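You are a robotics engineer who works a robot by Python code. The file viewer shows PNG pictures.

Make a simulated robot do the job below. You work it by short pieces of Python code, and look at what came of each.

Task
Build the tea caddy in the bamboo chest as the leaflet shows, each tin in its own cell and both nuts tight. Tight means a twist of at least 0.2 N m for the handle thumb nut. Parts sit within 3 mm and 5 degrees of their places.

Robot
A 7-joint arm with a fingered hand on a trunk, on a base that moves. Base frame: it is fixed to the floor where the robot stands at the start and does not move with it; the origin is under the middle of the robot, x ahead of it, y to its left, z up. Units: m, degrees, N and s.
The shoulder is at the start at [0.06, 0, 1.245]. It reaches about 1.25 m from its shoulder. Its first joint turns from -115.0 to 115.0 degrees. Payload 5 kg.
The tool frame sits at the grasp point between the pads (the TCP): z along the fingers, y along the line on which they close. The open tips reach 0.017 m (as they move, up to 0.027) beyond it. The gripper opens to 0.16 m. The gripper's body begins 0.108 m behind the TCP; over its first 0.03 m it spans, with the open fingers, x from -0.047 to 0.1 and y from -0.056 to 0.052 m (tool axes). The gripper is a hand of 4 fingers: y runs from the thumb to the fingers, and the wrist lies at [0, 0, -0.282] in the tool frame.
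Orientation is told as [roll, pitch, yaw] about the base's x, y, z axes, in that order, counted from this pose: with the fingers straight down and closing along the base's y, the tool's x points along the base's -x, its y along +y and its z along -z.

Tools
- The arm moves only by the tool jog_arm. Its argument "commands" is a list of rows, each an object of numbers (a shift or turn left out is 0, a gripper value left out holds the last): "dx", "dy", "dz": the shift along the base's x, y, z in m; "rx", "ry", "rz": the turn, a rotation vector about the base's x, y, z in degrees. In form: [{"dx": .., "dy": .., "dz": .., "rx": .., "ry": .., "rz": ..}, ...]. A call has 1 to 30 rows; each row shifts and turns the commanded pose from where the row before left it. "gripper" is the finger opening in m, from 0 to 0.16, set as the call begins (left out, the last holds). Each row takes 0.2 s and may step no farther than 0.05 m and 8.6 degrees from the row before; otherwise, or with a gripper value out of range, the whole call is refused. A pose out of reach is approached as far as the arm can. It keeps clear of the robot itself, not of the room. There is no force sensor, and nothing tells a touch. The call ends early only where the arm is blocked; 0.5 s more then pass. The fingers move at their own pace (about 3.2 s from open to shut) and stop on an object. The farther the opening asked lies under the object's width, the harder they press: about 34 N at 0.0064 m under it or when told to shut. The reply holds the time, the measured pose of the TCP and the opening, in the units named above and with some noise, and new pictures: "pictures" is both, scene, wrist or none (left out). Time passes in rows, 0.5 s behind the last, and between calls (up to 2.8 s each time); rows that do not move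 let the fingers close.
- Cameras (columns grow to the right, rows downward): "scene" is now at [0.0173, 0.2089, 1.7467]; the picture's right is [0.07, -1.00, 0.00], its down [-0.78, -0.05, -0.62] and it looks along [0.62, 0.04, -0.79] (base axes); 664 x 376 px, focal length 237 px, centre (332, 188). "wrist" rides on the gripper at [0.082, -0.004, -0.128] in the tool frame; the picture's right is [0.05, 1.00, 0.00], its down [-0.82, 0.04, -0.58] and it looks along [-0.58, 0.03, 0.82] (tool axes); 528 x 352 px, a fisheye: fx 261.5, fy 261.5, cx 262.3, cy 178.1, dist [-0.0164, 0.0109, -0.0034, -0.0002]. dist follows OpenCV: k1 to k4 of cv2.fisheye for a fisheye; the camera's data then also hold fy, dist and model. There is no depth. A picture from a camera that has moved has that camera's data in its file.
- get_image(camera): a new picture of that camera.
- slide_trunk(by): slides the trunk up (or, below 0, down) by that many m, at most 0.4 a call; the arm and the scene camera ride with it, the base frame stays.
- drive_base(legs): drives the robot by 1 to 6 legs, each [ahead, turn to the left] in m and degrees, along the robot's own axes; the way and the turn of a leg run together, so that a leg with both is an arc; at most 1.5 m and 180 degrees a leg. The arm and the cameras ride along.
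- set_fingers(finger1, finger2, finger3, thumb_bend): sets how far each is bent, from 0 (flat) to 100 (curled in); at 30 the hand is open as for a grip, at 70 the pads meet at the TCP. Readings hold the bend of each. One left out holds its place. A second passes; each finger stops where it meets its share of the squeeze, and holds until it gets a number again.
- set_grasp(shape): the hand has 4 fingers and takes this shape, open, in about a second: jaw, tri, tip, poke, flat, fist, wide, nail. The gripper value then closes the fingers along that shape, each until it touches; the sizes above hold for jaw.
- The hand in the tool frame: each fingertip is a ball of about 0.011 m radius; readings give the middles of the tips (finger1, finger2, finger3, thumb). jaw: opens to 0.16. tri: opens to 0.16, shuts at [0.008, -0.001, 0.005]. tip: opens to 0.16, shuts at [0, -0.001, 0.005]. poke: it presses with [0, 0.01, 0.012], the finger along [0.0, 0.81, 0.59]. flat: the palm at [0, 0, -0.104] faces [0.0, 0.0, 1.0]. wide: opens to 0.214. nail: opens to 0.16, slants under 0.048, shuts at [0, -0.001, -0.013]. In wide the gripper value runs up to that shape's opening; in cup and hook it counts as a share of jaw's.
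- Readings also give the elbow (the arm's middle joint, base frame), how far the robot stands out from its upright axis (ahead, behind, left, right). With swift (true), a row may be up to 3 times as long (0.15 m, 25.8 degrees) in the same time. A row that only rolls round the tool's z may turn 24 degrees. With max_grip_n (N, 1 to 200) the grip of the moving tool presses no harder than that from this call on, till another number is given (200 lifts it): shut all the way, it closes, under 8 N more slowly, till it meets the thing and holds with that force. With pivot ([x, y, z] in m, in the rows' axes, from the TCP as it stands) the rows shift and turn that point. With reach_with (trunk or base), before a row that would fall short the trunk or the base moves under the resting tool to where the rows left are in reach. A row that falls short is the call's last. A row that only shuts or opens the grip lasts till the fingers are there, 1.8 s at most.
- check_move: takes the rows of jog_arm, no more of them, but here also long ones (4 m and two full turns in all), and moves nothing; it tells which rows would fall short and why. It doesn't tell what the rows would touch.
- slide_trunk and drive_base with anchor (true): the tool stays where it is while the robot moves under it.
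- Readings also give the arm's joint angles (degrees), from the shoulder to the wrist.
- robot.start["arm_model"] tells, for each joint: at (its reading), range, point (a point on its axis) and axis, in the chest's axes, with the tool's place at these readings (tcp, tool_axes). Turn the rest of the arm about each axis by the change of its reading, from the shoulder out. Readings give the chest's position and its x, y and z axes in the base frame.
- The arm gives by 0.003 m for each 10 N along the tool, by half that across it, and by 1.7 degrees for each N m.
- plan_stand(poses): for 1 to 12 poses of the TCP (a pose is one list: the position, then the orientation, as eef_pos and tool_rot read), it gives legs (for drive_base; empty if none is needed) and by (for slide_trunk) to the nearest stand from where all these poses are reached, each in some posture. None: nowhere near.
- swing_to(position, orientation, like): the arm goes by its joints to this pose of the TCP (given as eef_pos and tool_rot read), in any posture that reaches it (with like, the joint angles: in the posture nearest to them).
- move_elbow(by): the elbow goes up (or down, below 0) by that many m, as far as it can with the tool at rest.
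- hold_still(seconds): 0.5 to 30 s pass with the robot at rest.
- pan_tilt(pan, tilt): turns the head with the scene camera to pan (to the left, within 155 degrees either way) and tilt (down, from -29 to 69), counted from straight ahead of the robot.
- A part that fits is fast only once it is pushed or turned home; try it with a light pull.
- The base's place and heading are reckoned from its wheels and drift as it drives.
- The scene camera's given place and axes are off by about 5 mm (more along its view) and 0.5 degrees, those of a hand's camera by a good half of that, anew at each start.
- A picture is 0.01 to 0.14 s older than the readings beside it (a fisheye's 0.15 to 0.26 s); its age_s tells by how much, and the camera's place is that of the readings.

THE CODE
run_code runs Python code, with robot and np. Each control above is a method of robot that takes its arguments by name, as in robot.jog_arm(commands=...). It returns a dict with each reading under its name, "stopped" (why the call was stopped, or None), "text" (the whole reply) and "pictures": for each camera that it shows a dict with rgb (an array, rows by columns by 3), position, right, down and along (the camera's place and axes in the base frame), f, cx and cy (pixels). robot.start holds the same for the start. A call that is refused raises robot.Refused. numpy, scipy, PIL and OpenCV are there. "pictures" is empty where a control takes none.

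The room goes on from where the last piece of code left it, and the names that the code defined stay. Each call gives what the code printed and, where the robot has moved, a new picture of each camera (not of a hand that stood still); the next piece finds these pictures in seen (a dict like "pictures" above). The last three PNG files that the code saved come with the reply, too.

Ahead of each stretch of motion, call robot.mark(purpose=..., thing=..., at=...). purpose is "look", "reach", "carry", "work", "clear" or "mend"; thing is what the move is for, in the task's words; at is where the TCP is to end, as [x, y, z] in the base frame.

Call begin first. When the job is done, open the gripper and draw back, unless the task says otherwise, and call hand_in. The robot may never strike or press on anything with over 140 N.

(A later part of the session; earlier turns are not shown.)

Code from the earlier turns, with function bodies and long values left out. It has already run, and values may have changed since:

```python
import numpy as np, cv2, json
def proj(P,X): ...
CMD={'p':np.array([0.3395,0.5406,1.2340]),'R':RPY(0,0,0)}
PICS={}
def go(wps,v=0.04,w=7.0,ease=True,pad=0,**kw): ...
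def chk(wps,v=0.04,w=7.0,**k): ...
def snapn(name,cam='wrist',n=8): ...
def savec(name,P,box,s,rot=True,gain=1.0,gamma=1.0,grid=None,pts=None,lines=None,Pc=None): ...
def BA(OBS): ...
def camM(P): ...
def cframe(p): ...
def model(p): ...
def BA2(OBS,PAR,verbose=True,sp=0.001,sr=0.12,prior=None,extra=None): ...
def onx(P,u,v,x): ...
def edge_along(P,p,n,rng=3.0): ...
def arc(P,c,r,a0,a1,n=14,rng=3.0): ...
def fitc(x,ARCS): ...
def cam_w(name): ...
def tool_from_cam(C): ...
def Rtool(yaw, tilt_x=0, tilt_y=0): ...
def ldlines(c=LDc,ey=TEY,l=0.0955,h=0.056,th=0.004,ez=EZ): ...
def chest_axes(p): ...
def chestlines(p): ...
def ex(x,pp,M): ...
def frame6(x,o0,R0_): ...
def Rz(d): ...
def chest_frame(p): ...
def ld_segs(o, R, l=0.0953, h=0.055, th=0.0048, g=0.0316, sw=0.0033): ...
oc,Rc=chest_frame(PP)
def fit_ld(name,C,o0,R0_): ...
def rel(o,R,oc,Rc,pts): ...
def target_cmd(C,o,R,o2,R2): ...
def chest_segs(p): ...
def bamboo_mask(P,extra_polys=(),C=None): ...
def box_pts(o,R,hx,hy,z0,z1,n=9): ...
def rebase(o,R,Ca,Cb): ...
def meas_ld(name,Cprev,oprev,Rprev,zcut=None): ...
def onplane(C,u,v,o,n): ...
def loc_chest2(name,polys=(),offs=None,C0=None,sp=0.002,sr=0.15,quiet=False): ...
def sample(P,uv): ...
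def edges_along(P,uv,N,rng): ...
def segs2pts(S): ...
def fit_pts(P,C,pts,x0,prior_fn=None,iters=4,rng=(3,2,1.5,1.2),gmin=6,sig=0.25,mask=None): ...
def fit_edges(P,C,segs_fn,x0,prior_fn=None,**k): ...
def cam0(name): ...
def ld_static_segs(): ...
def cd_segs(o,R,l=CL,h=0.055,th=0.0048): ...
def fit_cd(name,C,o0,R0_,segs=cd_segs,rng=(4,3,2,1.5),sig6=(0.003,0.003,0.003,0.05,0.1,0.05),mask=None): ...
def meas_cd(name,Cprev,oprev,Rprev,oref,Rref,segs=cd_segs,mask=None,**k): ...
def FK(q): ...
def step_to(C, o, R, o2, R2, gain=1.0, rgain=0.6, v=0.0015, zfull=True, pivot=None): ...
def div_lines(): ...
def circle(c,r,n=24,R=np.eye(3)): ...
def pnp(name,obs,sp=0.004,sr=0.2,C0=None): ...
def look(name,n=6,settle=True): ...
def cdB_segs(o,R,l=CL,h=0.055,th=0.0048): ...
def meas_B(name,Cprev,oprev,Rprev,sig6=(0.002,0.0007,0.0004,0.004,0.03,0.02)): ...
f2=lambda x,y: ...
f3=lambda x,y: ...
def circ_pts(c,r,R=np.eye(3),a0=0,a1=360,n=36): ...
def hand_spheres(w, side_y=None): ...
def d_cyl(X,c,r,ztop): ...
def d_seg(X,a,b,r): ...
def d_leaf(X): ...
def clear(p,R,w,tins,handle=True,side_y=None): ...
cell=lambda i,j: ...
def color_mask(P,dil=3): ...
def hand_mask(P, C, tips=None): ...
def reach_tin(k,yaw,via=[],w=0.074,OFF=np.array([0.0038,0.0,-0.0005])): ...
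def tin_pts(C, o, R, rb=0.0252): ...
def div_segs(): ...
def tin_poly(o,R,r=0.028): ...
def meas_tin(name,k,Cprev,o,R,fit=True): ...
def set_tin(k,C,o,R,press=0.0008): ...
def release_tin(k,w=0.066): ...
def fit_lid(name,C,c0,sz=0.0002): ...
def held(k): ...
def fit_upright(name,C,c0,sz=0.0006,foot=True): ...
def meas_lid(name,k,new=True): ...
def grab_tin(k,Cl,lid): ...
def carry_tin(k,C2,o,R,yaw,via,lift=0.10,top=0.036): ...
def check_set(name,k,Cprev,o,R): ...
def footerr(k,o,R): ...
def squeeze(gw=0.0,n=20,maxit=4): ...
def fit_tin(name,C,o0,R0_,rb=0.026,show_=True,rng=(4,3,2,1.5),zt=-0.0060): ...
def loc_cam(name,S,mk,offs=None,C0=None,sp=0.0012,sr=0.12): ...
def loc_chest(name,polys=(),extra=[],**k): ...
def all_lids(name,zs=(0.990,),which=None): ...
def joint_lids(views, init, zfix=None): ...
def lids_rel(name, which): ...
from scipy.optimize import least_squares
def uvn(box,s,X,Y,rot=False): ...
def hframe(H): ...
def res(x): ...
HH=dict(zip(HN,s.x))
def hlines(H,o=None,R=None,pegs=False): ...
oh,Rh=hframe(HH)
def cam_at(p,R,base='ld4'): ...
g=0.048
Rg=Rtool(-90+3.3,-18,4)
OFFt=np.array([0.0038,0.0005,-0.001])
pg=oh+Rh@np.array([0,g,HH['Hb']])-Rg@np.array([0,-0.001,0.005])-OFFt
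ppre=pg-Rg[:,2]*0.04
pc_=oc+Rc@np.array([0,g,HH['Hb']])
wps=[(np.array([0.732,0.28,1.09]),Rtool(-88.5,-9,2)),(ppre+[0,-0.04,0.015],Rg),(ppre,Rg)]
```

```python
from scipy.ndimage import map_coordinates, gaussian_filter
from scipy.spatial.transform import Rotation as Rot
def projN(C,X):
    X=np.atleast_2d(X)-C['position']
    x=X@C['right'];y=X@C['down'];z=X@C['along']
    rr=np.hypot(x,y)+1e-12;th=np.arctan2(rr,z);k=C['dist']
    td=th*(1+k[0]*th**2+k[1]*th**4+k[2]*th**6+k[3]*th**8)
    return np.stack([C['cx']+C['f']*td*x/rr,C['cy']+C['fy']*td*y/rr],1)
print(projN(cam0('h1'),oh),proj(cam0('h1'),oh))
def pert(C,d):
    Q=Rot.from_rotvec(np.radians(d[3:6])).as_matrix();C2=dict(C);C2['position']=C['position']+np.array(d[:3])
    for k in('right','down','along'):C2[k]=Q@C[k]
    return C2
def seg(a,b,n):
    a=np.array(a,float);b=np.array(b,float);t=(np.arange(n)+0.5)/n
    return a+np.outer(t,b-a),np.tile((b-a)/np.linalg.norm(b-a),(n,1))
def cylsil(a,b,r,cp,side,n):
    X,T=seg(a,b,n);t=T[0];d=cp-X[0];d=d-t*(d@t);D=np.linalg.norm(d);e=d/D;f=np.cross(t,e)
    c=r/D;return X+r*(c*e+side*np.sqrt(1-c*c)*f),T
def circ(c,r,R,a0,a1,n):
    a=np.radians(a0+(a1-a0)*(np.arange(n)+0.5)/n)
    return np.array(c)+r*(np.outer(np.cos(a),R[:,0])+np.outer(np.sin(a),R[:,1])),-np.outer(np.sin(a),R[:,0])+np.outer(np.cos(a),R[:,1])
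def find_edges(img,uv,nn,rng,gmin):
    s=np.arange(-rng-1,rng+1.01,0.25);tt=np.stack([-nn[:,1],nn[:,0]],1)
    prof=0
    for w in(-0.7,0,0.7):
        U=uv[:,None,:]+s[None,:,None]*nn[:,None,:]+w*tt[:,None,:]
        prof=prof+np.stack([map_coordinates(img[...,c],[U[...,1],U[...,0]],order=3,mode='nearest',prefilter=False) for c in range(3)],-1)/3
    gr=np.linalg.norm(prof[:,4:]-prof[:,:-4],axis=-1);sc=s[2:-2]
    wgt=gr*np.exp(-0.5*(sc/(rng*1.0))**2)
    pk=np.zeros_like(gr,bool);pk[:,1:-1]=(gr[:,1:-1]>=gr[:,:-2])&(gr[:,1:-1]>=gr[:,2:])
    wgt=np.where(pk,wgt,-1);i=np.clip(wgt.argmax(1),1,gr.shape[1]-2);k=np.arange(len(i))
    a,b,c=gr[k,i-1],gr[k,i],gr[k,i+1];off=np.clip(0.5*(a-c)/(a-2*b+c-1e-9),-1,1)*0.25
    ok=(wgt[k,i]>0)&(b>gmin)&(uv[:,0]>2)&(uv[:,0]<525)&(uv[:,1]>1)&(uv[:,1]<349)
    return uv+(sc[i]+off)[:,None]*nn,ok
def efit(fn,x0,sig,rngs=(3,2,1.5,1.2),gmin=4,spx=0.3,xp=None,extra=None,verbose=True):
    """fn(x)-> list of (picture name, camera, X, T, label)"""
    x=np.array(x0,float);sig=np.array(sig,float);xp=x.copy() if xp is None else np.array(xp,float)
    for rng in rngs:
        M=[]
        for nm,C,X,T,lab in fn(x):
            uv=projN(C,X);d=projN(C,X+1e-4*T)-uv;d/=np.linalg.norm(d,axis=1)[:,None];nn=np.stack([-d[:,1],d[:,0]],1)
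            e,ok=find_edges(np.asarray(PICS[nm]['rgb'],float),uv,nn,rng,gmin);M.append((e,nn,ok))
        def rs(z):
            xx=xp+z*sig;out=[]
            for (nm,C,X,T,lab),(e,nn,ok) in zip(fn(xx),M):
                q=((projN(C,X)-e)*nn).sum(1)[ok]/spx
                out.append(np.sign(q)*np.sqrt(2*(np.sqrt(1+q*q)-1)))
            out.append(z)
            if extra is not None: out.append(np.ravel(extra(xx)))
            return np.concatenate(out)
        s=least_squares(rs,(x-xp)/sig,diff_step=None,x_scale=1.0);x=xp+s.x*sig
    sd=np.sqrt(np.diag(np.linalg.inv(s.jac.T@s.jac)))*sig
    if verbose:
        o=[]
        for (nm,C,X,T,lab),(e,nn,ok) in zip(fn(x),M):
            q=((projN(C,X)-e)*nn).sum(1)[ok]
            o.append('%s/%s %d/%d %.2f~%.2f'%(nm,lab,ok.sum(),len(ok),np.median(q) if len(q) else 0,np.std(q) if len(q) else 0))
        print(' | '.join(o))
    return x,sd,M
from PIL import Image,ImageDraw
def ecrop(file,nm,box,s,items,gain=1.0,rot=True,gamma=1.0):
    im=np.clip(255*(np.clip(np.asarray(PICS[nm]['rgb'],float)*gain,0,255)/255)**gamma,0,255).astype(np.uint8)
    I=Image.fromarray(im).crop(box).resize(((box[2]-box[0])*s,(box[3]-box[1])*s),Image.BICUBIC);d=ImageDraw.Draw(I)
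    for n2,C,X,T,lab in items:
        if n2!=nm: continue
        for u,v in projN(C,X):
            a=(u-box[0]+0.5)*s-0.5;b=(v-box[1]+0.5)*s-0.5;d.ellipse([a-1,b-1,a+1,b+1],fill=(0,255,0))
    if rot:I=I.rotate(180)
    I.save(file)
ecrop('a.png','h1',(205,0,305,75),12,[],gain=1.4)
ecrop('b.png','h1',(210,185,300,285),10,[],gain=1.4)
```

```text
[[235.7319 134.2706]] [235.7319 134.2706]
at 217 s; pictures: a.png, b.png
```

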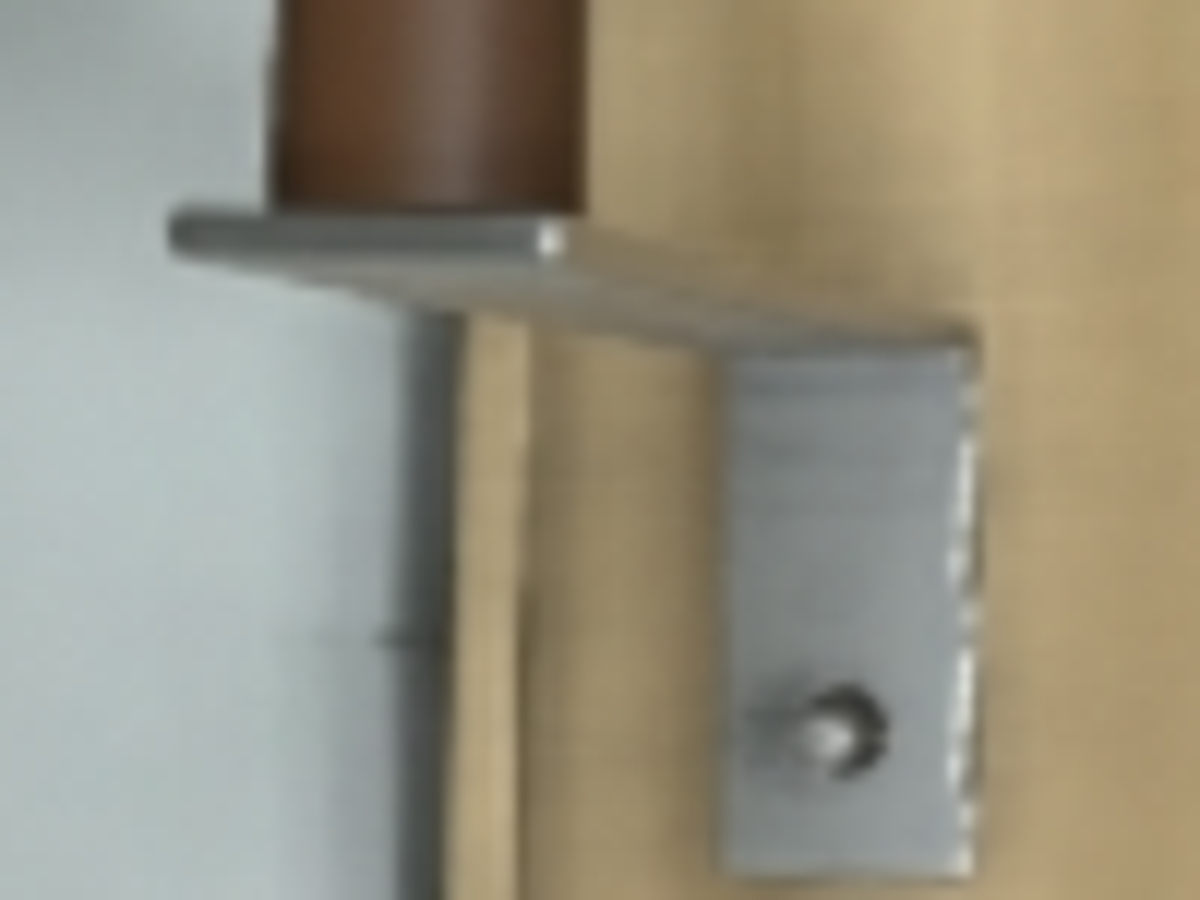

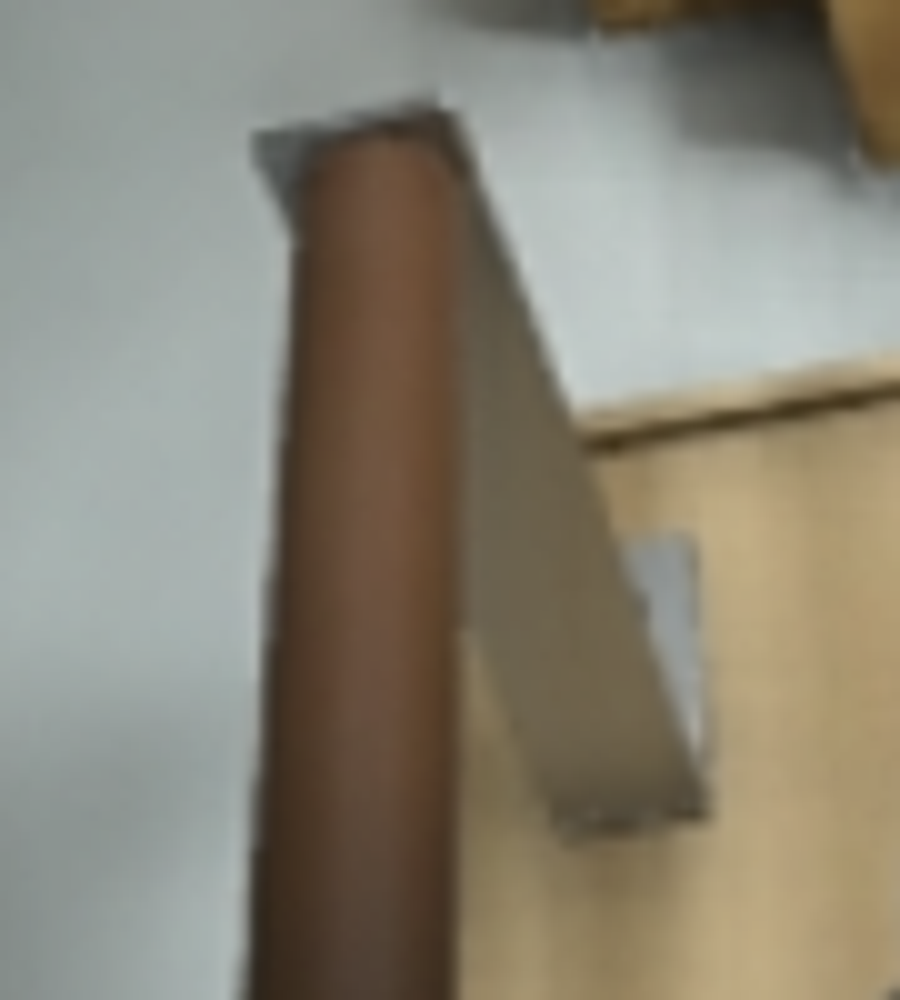

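```python
def hitems(nm,C,H,o,R,far=True,near=True,hole=True,skip=()):
    cp=R.T@(C['position']-o);hw,t,Lu,Lf,Ht,Hb,rb,Lh=[H[k] for k in('hw','t','Lu','Lf','Ht','Hb','rb','Lh')]
    it={}
    if near:
        it['nf+']=seg((hw,Lu+0.004,t),(hw,Lf-0.002,t),14)
        it['nf-']=seg((-hw,Lu+0.004,0),(-hw,Lf-0.002,0),14)
        it['nfe']=seg((-hw+0.002,Lf,t),(hw-0.002,Lf,t),8)
        if hole: it['hole']=circ((0,Lh,t),H['rh'],np.eye(3),*( (90,270) if hole is True else hole),10)
        it['nt+']=seg((hw,Lu-t*0.75,Ht),(hw,Lu-t*0.25,Ht),2)
        it['nti']=seg((-hw+0.002,Lu-t,Ht),(hw-0.001,Lu-t,Ht),10)
        it['nu+']=seg((hw,Lu,0.02),(hw,Lu,Ht-0.005),14)
    it['b1']=cylsil((0,-0.095,Hb),(0,0.098,Hb),rb,cp,1,40)
    it['b2']=cylsil((0,-0.095,Hb),(0,0.098,Hb),rb,cp,-1,40)
    if far:
        it['fu-']=seg((-hw,-Lu,0.03),(-hw,-Lu,Ht-0.004),18)
        it['fu+']=seg((hw,-Lu+t,0.004),(hw,-Lu+t,0.03),6)
        it['fut']=seg((-hw+0.002,-Lu,Ht),(hw-0.002,-Lu,Ht),6)
        it['fub']=seg((-hw+0.002,-Lu+t,0),(hw-0.002,-Lu+t,0),6)
        it['ff-']=seg((-hw,-Lu-0.008,0),(-hw,-Lf+0.003,0),8)
        it['ffe']=seg((-hw+0.001,-Lf,t),(-hw+0.006,-Lf,t),3)
    return [(nm,C,o+X@R.T,T@R.T,k) for k,(X,T) in it.items() if k not in skip]
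HK=['cx','cy','yaw','z0','t','hw','Lf','Lu','Ht','Hb','rb','Lh','rh']
HH['rh']=0.004
H1=dict(HH);H1.update(Lu=0.1048,Lf=0.153,Lh=0.139,cy=0.3932,yaw=3.4)
C1=cam0('h1');Cb=cam0('blue1')
def fnH(x):
    H=dict(zip(HK,x[:13]));o,R=hframe(H)
    it=hitems('h1',C1,H,o,R)
    C=pert(Cb,x[13:19]);hw,t,Lu,Lf,Ht,Hb,rb,Lh=[H[k] for k in('hw','t','Lu','Lf','Ht','Hb','rb','Lh')];cp=R.T@(C['position']-o)
    d={'nf+':seg((hw,Lu+0.004,t),(hw,Lf-0.002,t),12),'nf-':seg((-hw,Lu+0.004,t),(-hw,Lf-0.002,t),12),'nfe':seg((-hw+0.002,Lf,t),(hw-0.002,Lf,t),8),
       'hole':circ((0,Lh,t),H['rh'],np.eye(3),0,360,16),'u+':seg((hw,Lu,0.01),(hw,Lu,Ht-0.004),14),'u-':seg((-hw,Lu,0.01),(-hw,Lu,Ht-0.004),14),
       'ti':seg((-hw+0.002,Lu-t,Ht),(hw-0.002,Lu-t,Ht),10),'to':seg((-hw+0.002,Lu,Ht),(hw-0.002,Lu,Ht),10),'ub':seg((-hw+0.002,Lu,t),(hw-0.002,Lu,t),8),
       'b1':cylsil((0,0.0,Hb),(0,0.095,Hb),rb,cp,1,15),'b2':cylsil((0,0.0,Hb),(0,0.095,Hb),rb,cp,-1,15)}
    return it+[('blue1',C,o+X@R.T,T@R.T,k) for k,(X,T) in d.items()]
sg=[0.005,0.005,1,0.0007,0.0005,0.001,0.003,0.003,0.004,0.004,0.0005,0.001,0.0005]+[0.0015]*3+[0.15]*3
x,sd,M=efit(fnH,[H1[k] for k in HK]+[0]*6,sg,rngs=(3,2,1.5,1.2,1.2))
HF=dict(zip(HK,x[:13]));print({k:(round(float(v),4),round(float(s),4)) for k,v,s in zip(HK,x,sd)},np.round(x[13:],4))
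ecrop('a.png','h1',(205,0,305,75),12,fnH(x),gain=1.4)
ecrop('b.png','h1',(210,185,300,285),10,fnH(x),gain=1.4)
ecrop('c.png','blue1',(240,0,528,130),5,fnH(x),gain=1.4,rot=False)
```

```text
h1/nf+ 14/14 0.22~0.14 | h1/nf- 14/14 -0.05~0.28 | h1/nfe 8/8 -0.14~0.23 | h1/hole 10/10 0.02~0.51 | h1/nt+ 2/2 -0.50~0.02 | h1/nti 10/10 -0.07~0.28 | h1/nu+ 14/14 0.10~0.36 | h1/b1 40/40 -0.02~0.19 | h1/b2 40/40 0.03~0.28 | h1/fu- 17/18 0.09~0.31 | h1/fu+ 6/6 -0.01~0.21 | h1/fut 6/6 0.36~0.49 | h1/fub 6/6 -0.02~0.20 | h1/ff- 8/8 -0.35~0.46 | h1/ffe 3/3 -0.79~0.10 | blue1/nf+ 12/12 -0.05~0.08 | blue1/nf- 12/12 0.12~0.18 | blue1/nfe 8/8 0.03~0.16 | blue1/hole 16/16 0.03~0.61 | blue1/u+ 14/14 0.09~0.31 | blue1/u- 14/14 0.05~0.08 | blue1/ti 10/10 0.02~0.14 | blue1/to 10/10 -0.06~0.23 | blue1/ub 8/8 0.07~0.13 | blue1/b1 15/15 0.04~0.11 | blue1/b2 15/15 -0.01~0.06
{'cx': (0.748, 0.0002), 'cy': (0.3945, 0.0003), 'yaw': (3.0058, 0.0216), 'z0': (0.9051, 0.0006), 't': (0.0026, 0.0001), 'hw': (0.0108, 0.0), 'Lf': (0.1518, 0.0004), 'Lu': (0.1032, 0.0003), 'Ht': (0.1271, 0.0004), 'Hb': (0.1175, 0.0003), 'rb': (0.0088, 0.0), 'Lh': (0.1368, 0.0003), 'rh': (0.003, 0.0001)} [-0.0005 -0.0004 -0.0014 -0.1081  0.0512  0.0814]
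at 217 s; pictures: a.png, b.png, c.png
```

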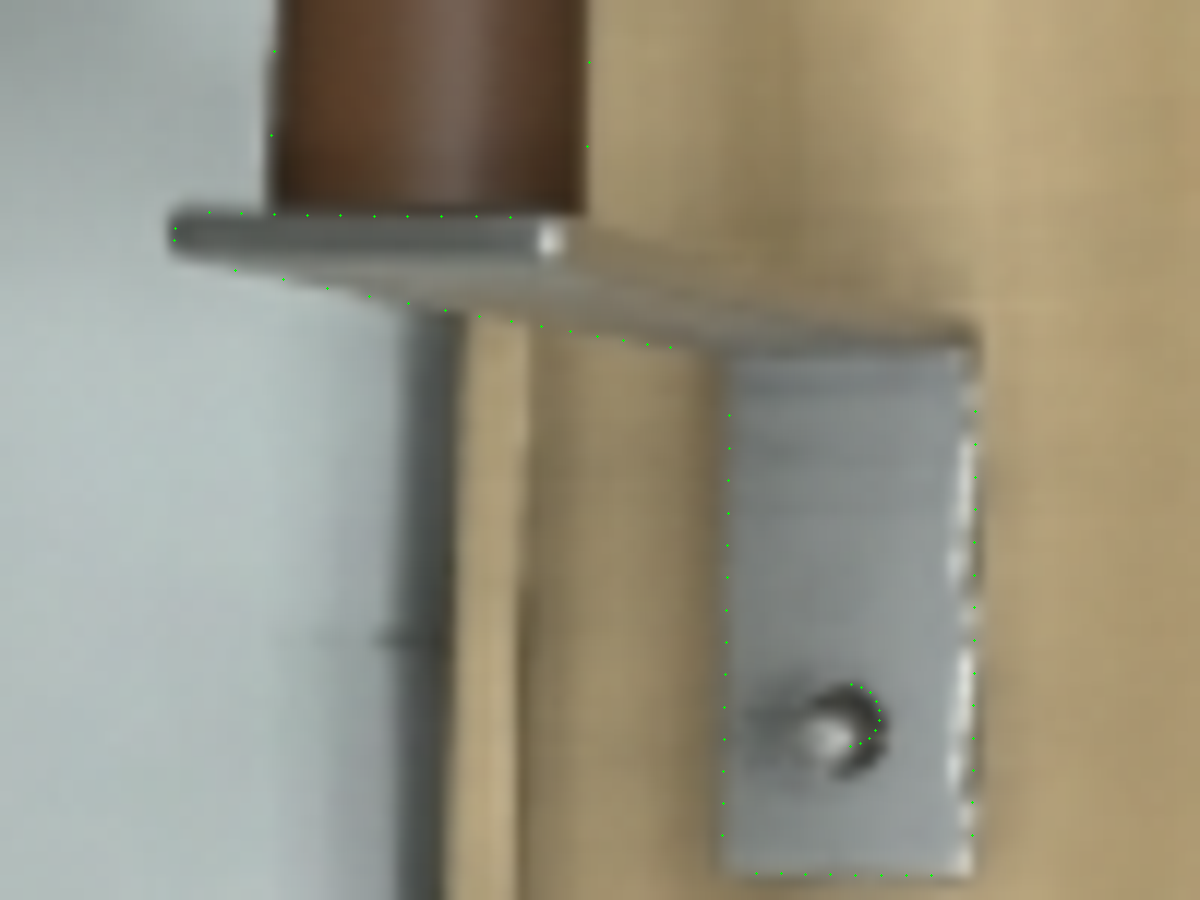

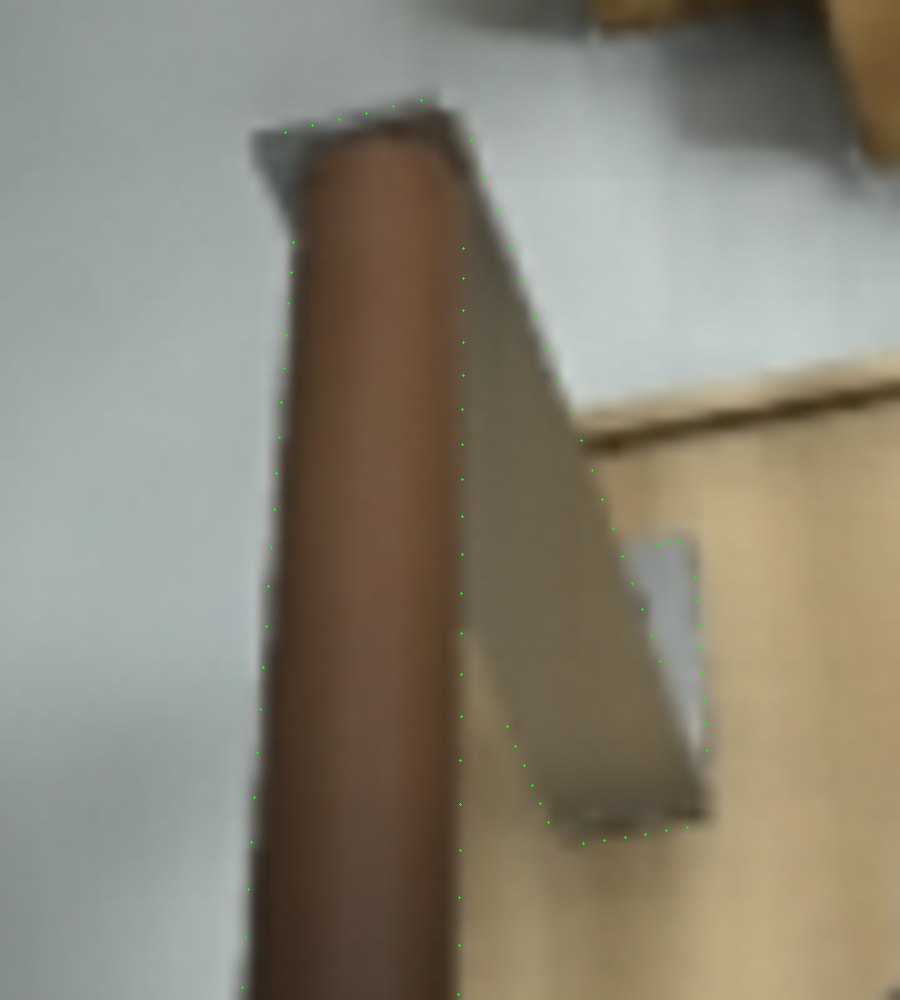

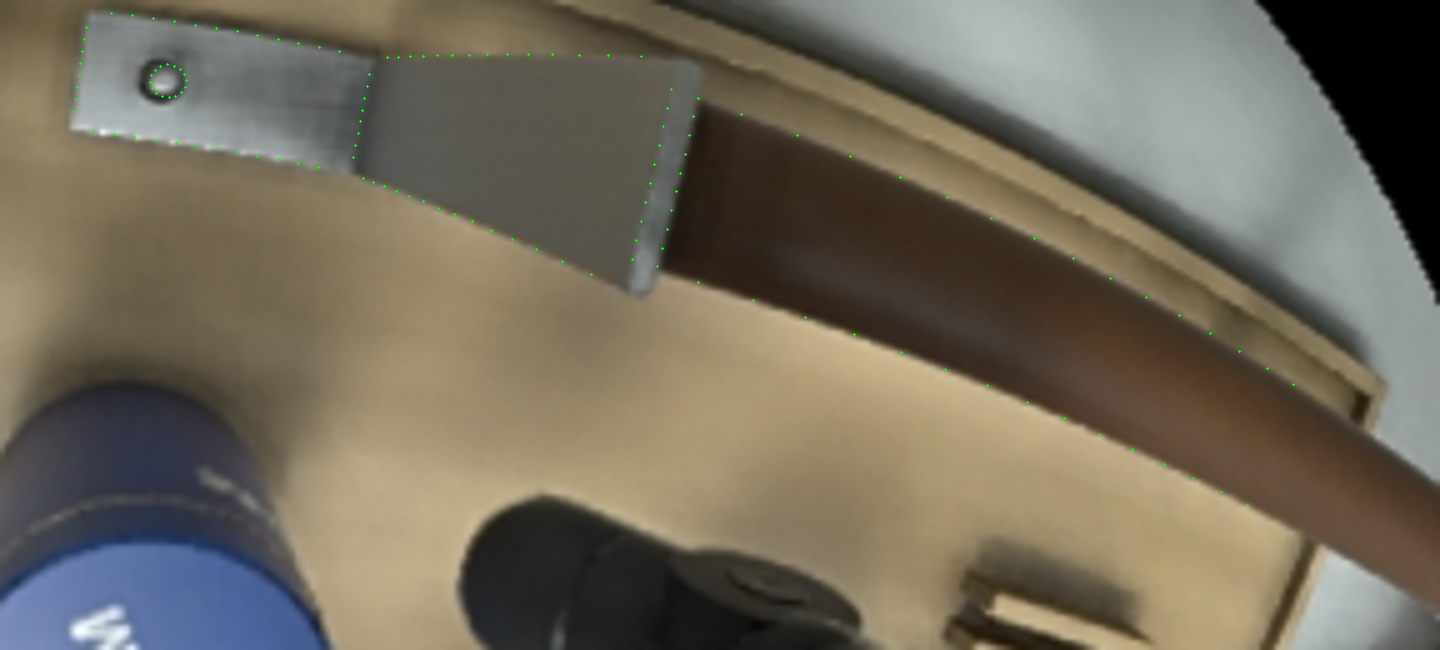

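```python
HF['Lh']=0.1378;HF['rh']=0.0039
oh,Rh=hframe(HF)
pt,Rt=tool_from_cam(C1)
print('true-cmd',(pt-CMD['p'])*1000, np.degrees(Rot.from_matrix(Rt@CMD['R'].T).as_rotvec()))
print('bar dir in tool',Rt.T@Rh[:,1],'angle',np.degrees((Rt.T@Rh[:,1])[1]))
barp=oh+Rh@np.array([0,0.047,HF['Hb']])
print('bar in tool',Rt.T@(barp-pt))
d=barp-Rt@np.array([0,-0.001,0.0048])-pt
pg=CMD['p']+d;print(pg)
```

```text
true-cmd [3.4651 0.6951 0.4339] [-0.0634  0.114  -0.1572]
bar dir in tool [ 0.9976 -0.019   0.0661] angle -1.0871767350654733
bar in tool [ 0.0012 -0.0022  0.0453]
[0.7416 0.4404 1.027 ]
at 217 s; pictures: none, as the robot has not moved
```

```python
Rg2=CMD['R']@Rot.from_rotvec([0,0,np.radians(-1.0)]).as_matrix()
robot.mark(purpose='reach',thing='handle',at=pg.tolist())
r=go([(pg,Rg2)],v=0.015)
look('h2')
C2=cam0('h2')
def fitH(nm,C,o,R,H=None,sp=0.003,sr=1.0,rngs=(3,2,1.5,1.2),mask=None,**kw):
    H=H or HF
    def fn(x):
        Q=Rot.from_rotvec(np.radians(x[3:6])).as_matrix()
        piv=o+R@np.array([0,0.047,H['Hb']])
        o2=piv+Q@(o-piv)+x[:3]
        it=hitems(nm,C,H,o2,Q@R,**kw)
        return it,o2,Q@R
    keep=None
    if mask is not None:
        keep=[~mask(projN(C,X)) for _,_,X,_,_ in fn(np.zeros(6))[0]]
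    def f2(x):
        it=fn(x)[0]
        if keep is not None: it=[(a,b,X[k],T[k],l) for (a,b,X,T,l),k in zip(it,keep) if k.any()]
        return it
    x,sd,M=efit(f2,np.zeros(6),[sp]*3+[sr]*3,rngs=rngs)
    print('dx',np.round(x[:3]*1000,2),np.round(x[3:],2),'sd',np.round(sd[:3]*1000,2),np.round(sd[3:],2))
    return fn(x)[1],fn(x)[2],f2(x)
o2,R2,it=fitH('h2',C2,oh,Rh,hole=False)
pt,Rt=tool_from_cam(C2)
print('bar dir in tool',Rt.T@R2[:,1],'bar in tool',Rt.T@(o2+R2@np.array([0,0.047,HF['Hb']])-pt))
ecrop('a.png','h2',(100,0,440,320),3,it,gain=1.3)
```

```text
t 218.6 pos [0.7412, 0.4412, 1.0275] rot [17.7, 3.5, -85.9] w 0.05 | err mm [-0.4  0.8  0.5] | q [-37.5, 42.4, -3.4, 91.9, -8.1, 29.1, 38.3] | stopped None
h2/nf+ 14/14 -0.07~0.16 | h2/nf- 14/14 -0.04~0.40 | h2/nfe 0/8 0.00~0.00 | h2/nt+ 2/2 -0.92~0.00 | h2/nti 10/10 0.02~0.52 | h2/nu+ 12/14 0.06~0.21 | h2/b1 40/40 -0.04~0.19 | h2/b2 40/40 0.10~0.45 | h2/fu- 18/18 0.15~0.39 | h2/fu+ 6/6 -0.00~0.12 | h2/fut 6/6 0.48~0.50 | h2/fub 6/6 -0.41~0.14 | h2/ff- 8/8 -0.50~0.43 | h2/ffe 1/3 -1.32~0.00
dx [ 0.4  -1.17 -0.45] [ 0.08  0.09 -0.07] sd [0.09 0.05 0.21] [0.05 0.04 0.02]
bar dir in tool [0.998  0.0012 0.0633] bar in tool [-0.0002  0.0004  0.0053]
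at 219 s; pictures: scene, wrist, a.png
```

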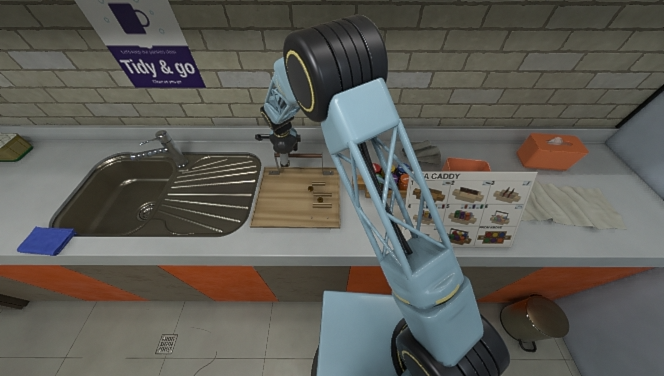

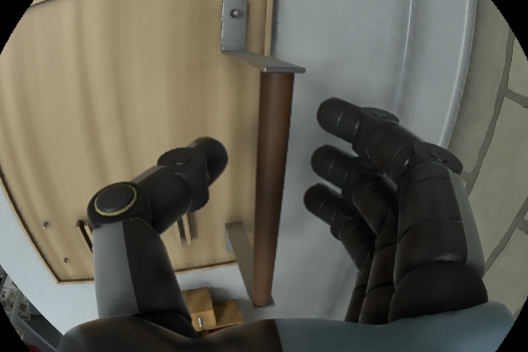

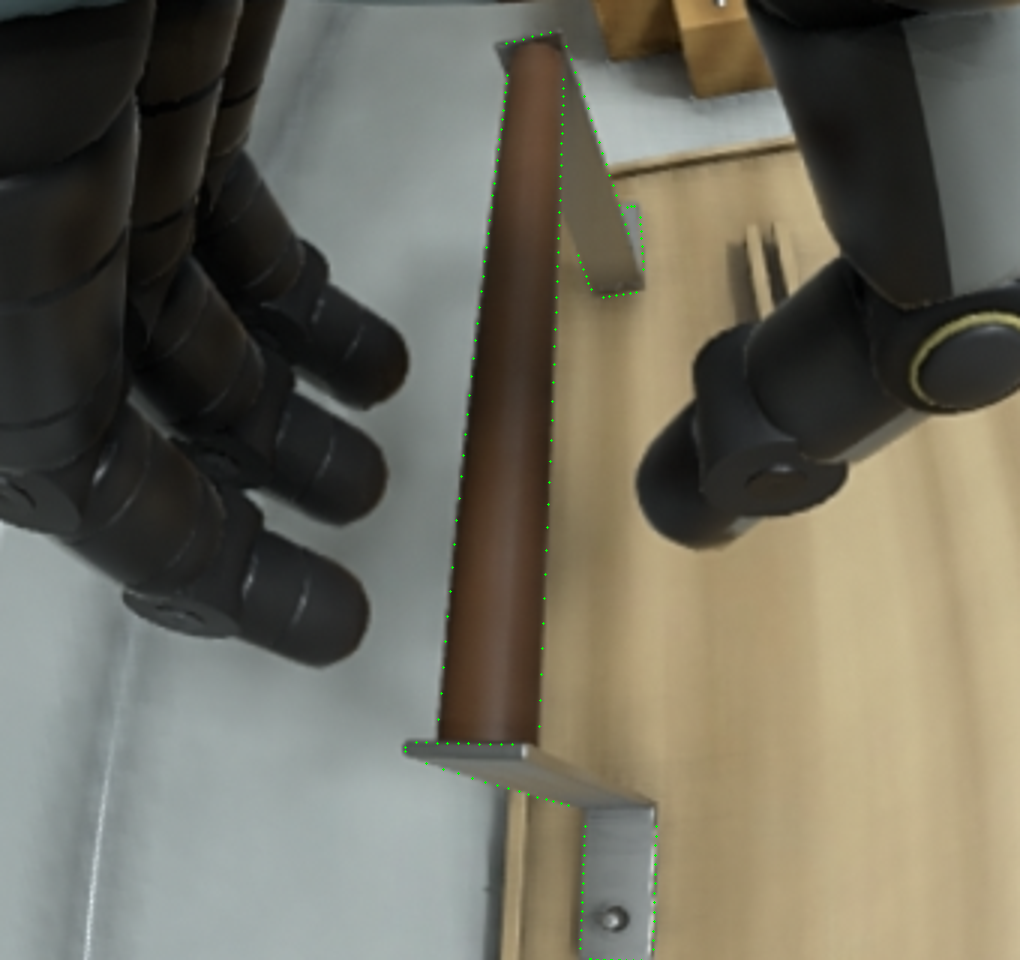

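```python
oH2,RH2=o2,R2
r=squeeze(0.0,8)
look('h3')
print(PICS['h3']['reading']['text'][:400])
C3=cam0('h3')
def mk_img(nm):
    im=np.asarray(PICS[nm]['rgb'],float)
    return im
def handmask(nm):
    rd=PICS[nm]['reading'];C=cam0(nm);pt,Rt=tool_from_cam(C)
    tips=np.array(rd['fingertips']);uv0=projN(C,pt+tips@Rt.T);D=np.linalg.norm(pt+tips@Rt.T-C['position'],axis=1);rad=np.array([0.0102]*3+[0.0123])/D*261.5+3
    def m(uv):
        out=np.zeros(len(uv),bool)
        for i in range(4):
            sgn=1 if i<3 else -1
            for k in np.linspace(0,1,5):
                c=uv0[i]+k*np.array([sgn*25,14]);out|=np.linalg.norm(uv-c,axis=1)<rad[i]
        return out
    return m
o3,R3,it=fitH('h3',C3,oH2,RH2,hole=False,mask=handmask('h3'))
pt,Rt=tool_from_cam(C3)
print('bar dir in tool',Rt.T@R3[:,1],'bar in tool',Rt.T@(o3+R3@np.array([0,0.047,HF['Hb']])-pt))
ecrop('a.png','h3',(100,0,440,320),3,it,gain=1.3)
```

```text
t 221.8 pos [0.7414, 0.441, 1.0275] rot [17.7, 3.6, -86.0] w 0.014 | err mm [-0.2  0.6  0.5] | q [-37.4, 42.4, -3.3, 91.9, -8.0, 29.0, 38.2] | stopped None
[[0.0297, 0.0146, 0.0058], [0.0001, 0.0149, 0.0054], [-0.0302, 0.0156, 0.0067], [0.0003, -0.0212, 0.0039]]
time: 222.3
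eef_pos: [0.7415, 0.441, 1.0275]
tool_rot: [17.7, 3.6, -86.0]
width: 0.014
shape: jaw
bend: [68.0, 68.0, 68.0, 65.0]
fingertips: [[0.0297, 0.0146, 0.0058], [0.0001, 0.0149, 0.0054], [-0.0302, 0.0156, 0.0067], [0.0003, -0.0212, 0.0039]]
joint angles: [-37.4, 42.4, -3.3, 91.9, -8.0, 29.0, 38.2]
elbow: [0.354, 0.224, 1.5887]
trunk travel left (down, up): [-0.6, 0.39]
robot x, y, heading: 
h3/nf+ 14/14 -0.02~0.14 | h3/nf- 14/14 0.15~0.29 | h3/nfe 0/8 0.00~0.00 | h3/nt+ 0/2 0.00~0.00 | h3/nti 8/10 0.20~0.55 | h3/nu+ 11/14 -0.05~0.57 | h3/b1 0/24 0.00~0.00 | h3/b2 13/37 -0.07~0.27 | h3/fu- 9/18 -0.45~0.64 | h3/fu+ 4/6 0.54~0.42 | h3/fut 5/6 0.74~0.91 | h3/fub 6/6 0.15~0.17 | h3/ff- 7/8 0.26~0.49 | h3/ffe 3/3 -0.50~0.22
dx [ 1.35 -0.42 -0.21] [-0.2   0.83 -0.46] sd [0.11 0.07 0.31] [0.06 0.04 0.04]
bar dir in tool [0.9976 0.007  0.0696] bar in tool [-0.0007  0.0017  0.0056]
at 222 s; pictures: scene, wrist, a.png
```

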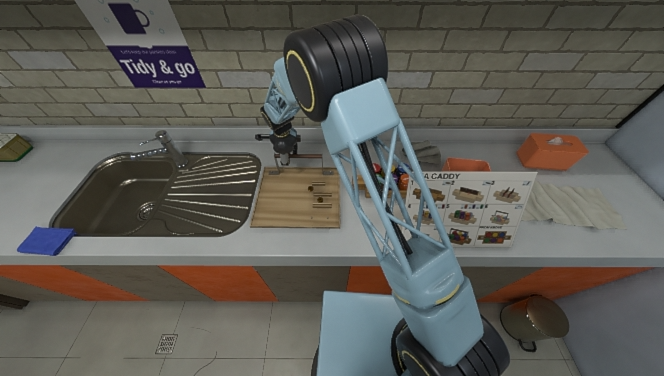

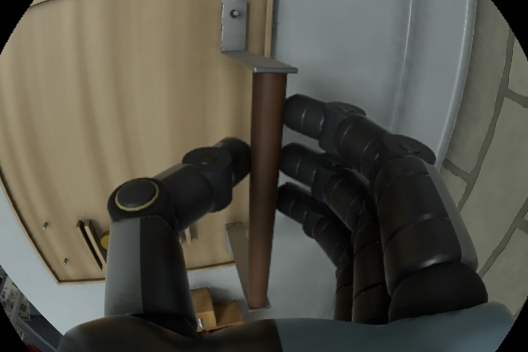

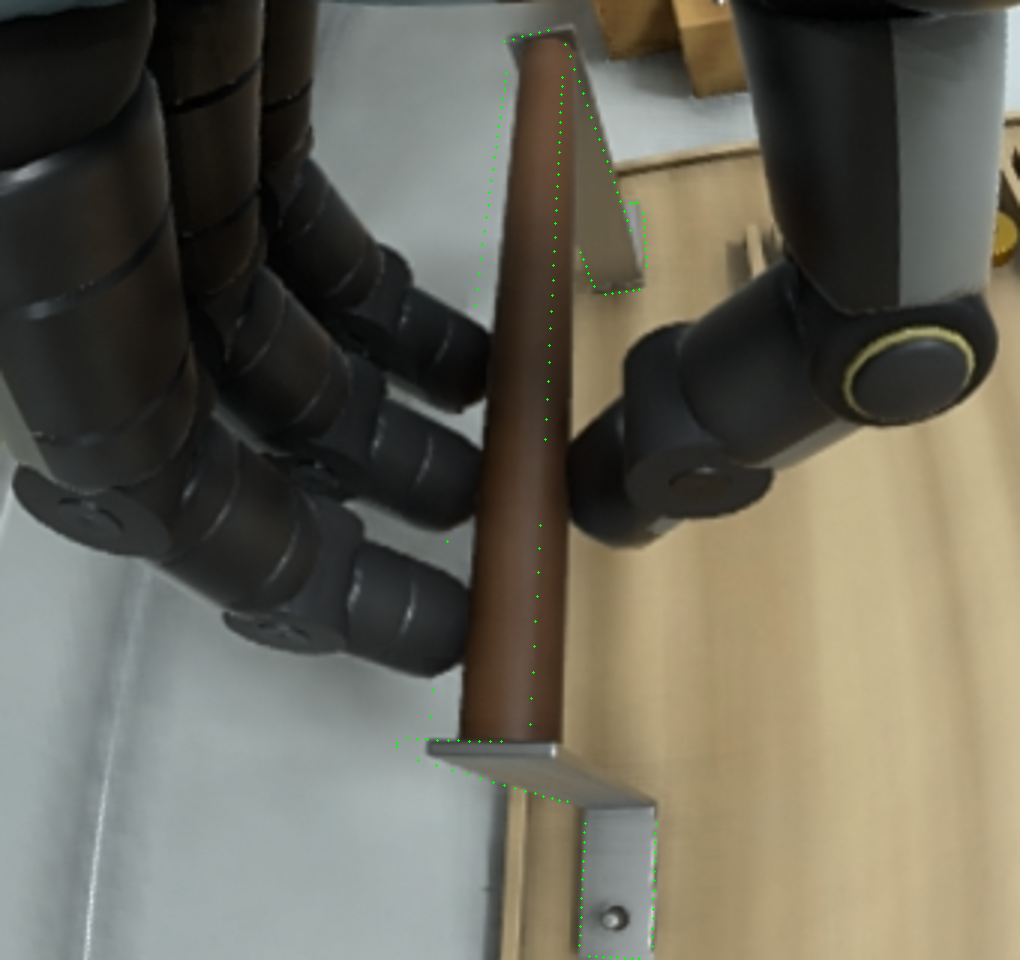

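```python
p0=CMD['p'].copy()
robot.mark(purpose='carry',thing='handle',at=(pc_+[0,0,0.025]).tolist())
r=go([(p0+[0,0,0.016],None)],v=0.004,ease=False)
r=go([(p0+[-0.005,-0.005,0.105],None)],v=0.02)
look('h4')
C4=cam0('h4')
# start value: bar shifted 4 mm toward the thumb, turned about the feet
Q=Rot.from_rotvec(Rh[:,1]*np.radians(-1.9)).as_matrix()
o4,R4=rebase(oH2,Q@RH2,C3,C4)
o4,R4,it=fitH('h4',C4,o4,R4,hole=(0,360),mask=handmask('h4'),rngs=(5,4,3,2,1.5,1.2),sr=2)
print('handle rot',np.degrees(Rot.from_matrix(R4).as_rotvec()))
ecrop('a.png','h4',(100,0,440,320),3,it,gain=1.3)
```

```text
t 223.6 pos [0.7406, 0.4419, 1.0449] rot [17.9, 3.7, -85.9] w 0.014 | err mm [-1.   1.5  1.9] | q [-37.2, 41.1, -3.2, 91.7, -7.9, 30.4, 37.9] | stopped None
t 225.2 pos [0.7359, 0.4374, 1.1327] rot [17.8, 3.6, -85.9] w 0.0122 | err mm [-0.7  2.   0.7] | q [-36.9, 34.7, -2.7, 90.5, -7.4, 38.0, 36.5] | stopped None
h4/nf+ 0/14 0.00~0.00 | h4/nf- 10/14 0.10~0.58 | h4/nfe 0/8 0.00~0.00 | h4/hole 0/10 0.00~0.00 | h4/nt+ 0/2 0.00~0.00 | h4/nti 0/10 0.00~0.00 | h4/nu+ 1/14 0.03~0.00 | h4/b1 0/28 0.00~0.00 | h4/b2 17/34 0.04~0.66 | h4/fu- 7/18 0.11~0.72 | h4/fu+ 0/6 0.00~0.00 | h4/fut 5/6 0.17~0.34 | h4/fub 0/6 0.00~0.00 | h4/ff- 0/8 0.00~0.00 | h4/ffe 3/3 -0.14~0.31
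dx [-0.06  4.38 -7.37] [-3.57 -2.02 -0.12] sd [0.15 0.18 0.48] [0.15 0.07 0.05]
handle rot [-3.6085 -3.7277  2.8838]
at 226 s; pictures: scene, wrist, a.png
```

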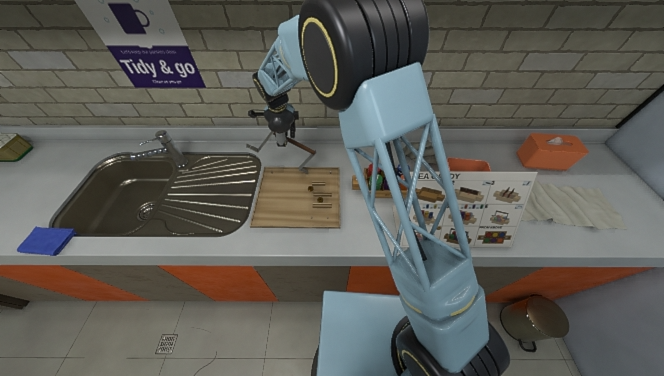

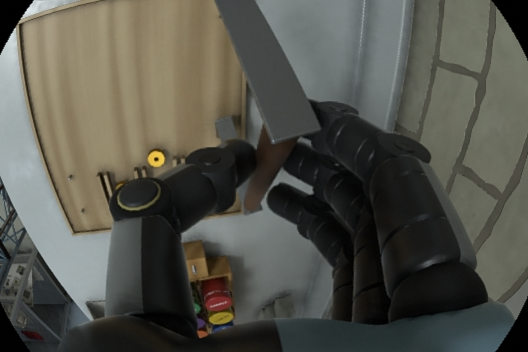

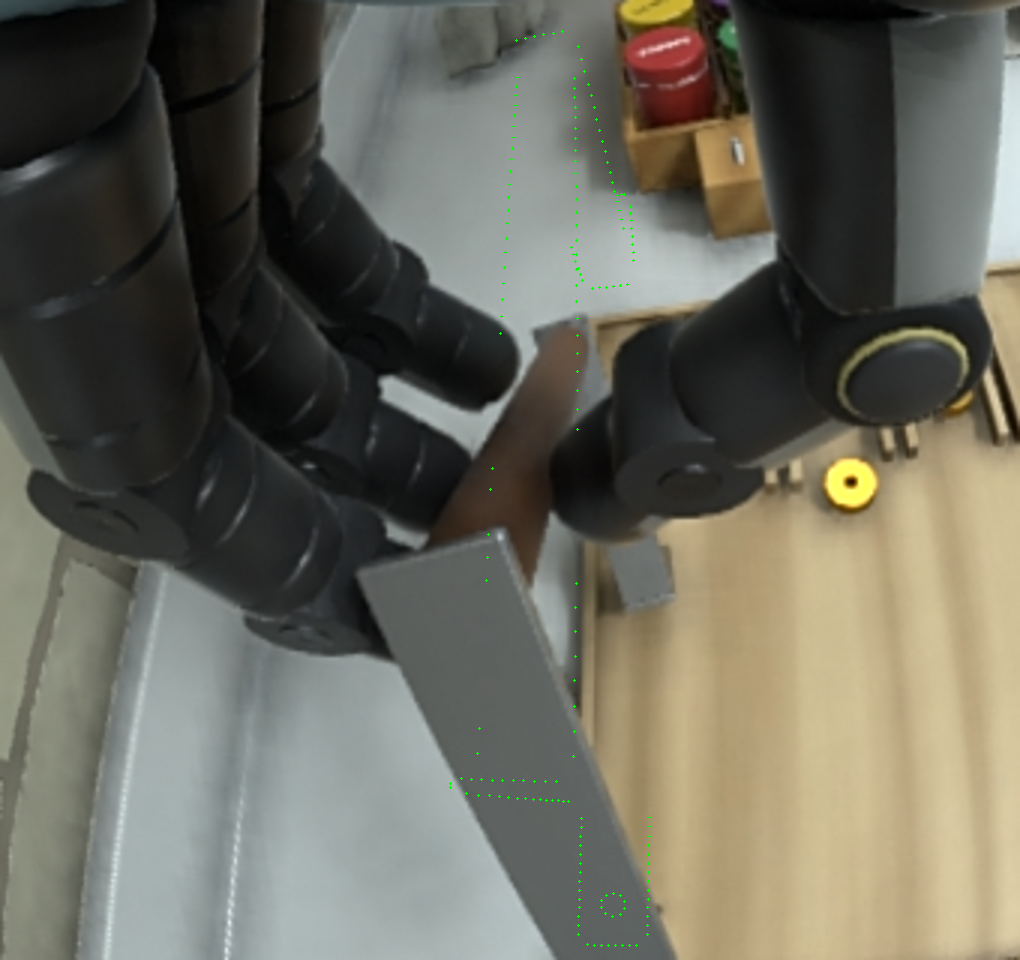

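```python
print(PICS['h4']['reading']['text'][:330])
snapn('S5','scene',8)
savec('a.png',PICS['S5'],(230,95,350,215),8,rot=False,gain=1.3)
ecrop('b.png','h4',(190,90,330,230),7,[],gain=1.5)
ecrop('c.png','h4',(180,0,340,160),6,[],gain=1.5)
```

```text
time: 225.7
eef_pos: [0.7358, 0.4373, 1.1327]
tool_rot: [17.7, 3.5, -85.9]
width: 0.0116
shape: jaw
bend: [70.0, 66.0, 70.0, 66.0]
fingertips: [[0.0298, 0.0097, 0.0043], [-0.0002, 0.0177, 0.0064], [-0.0298, 0.0101, 0.005], [0.0005, -0.0189, 0.0029]]
joint angles: [-36.9, 34.7, -2.7, 90.5, -7.3, 38.0, 36.5]
elbow: [0.3176, 0.19,
at 226 s; pictures: a.png, b.png, c.png
```

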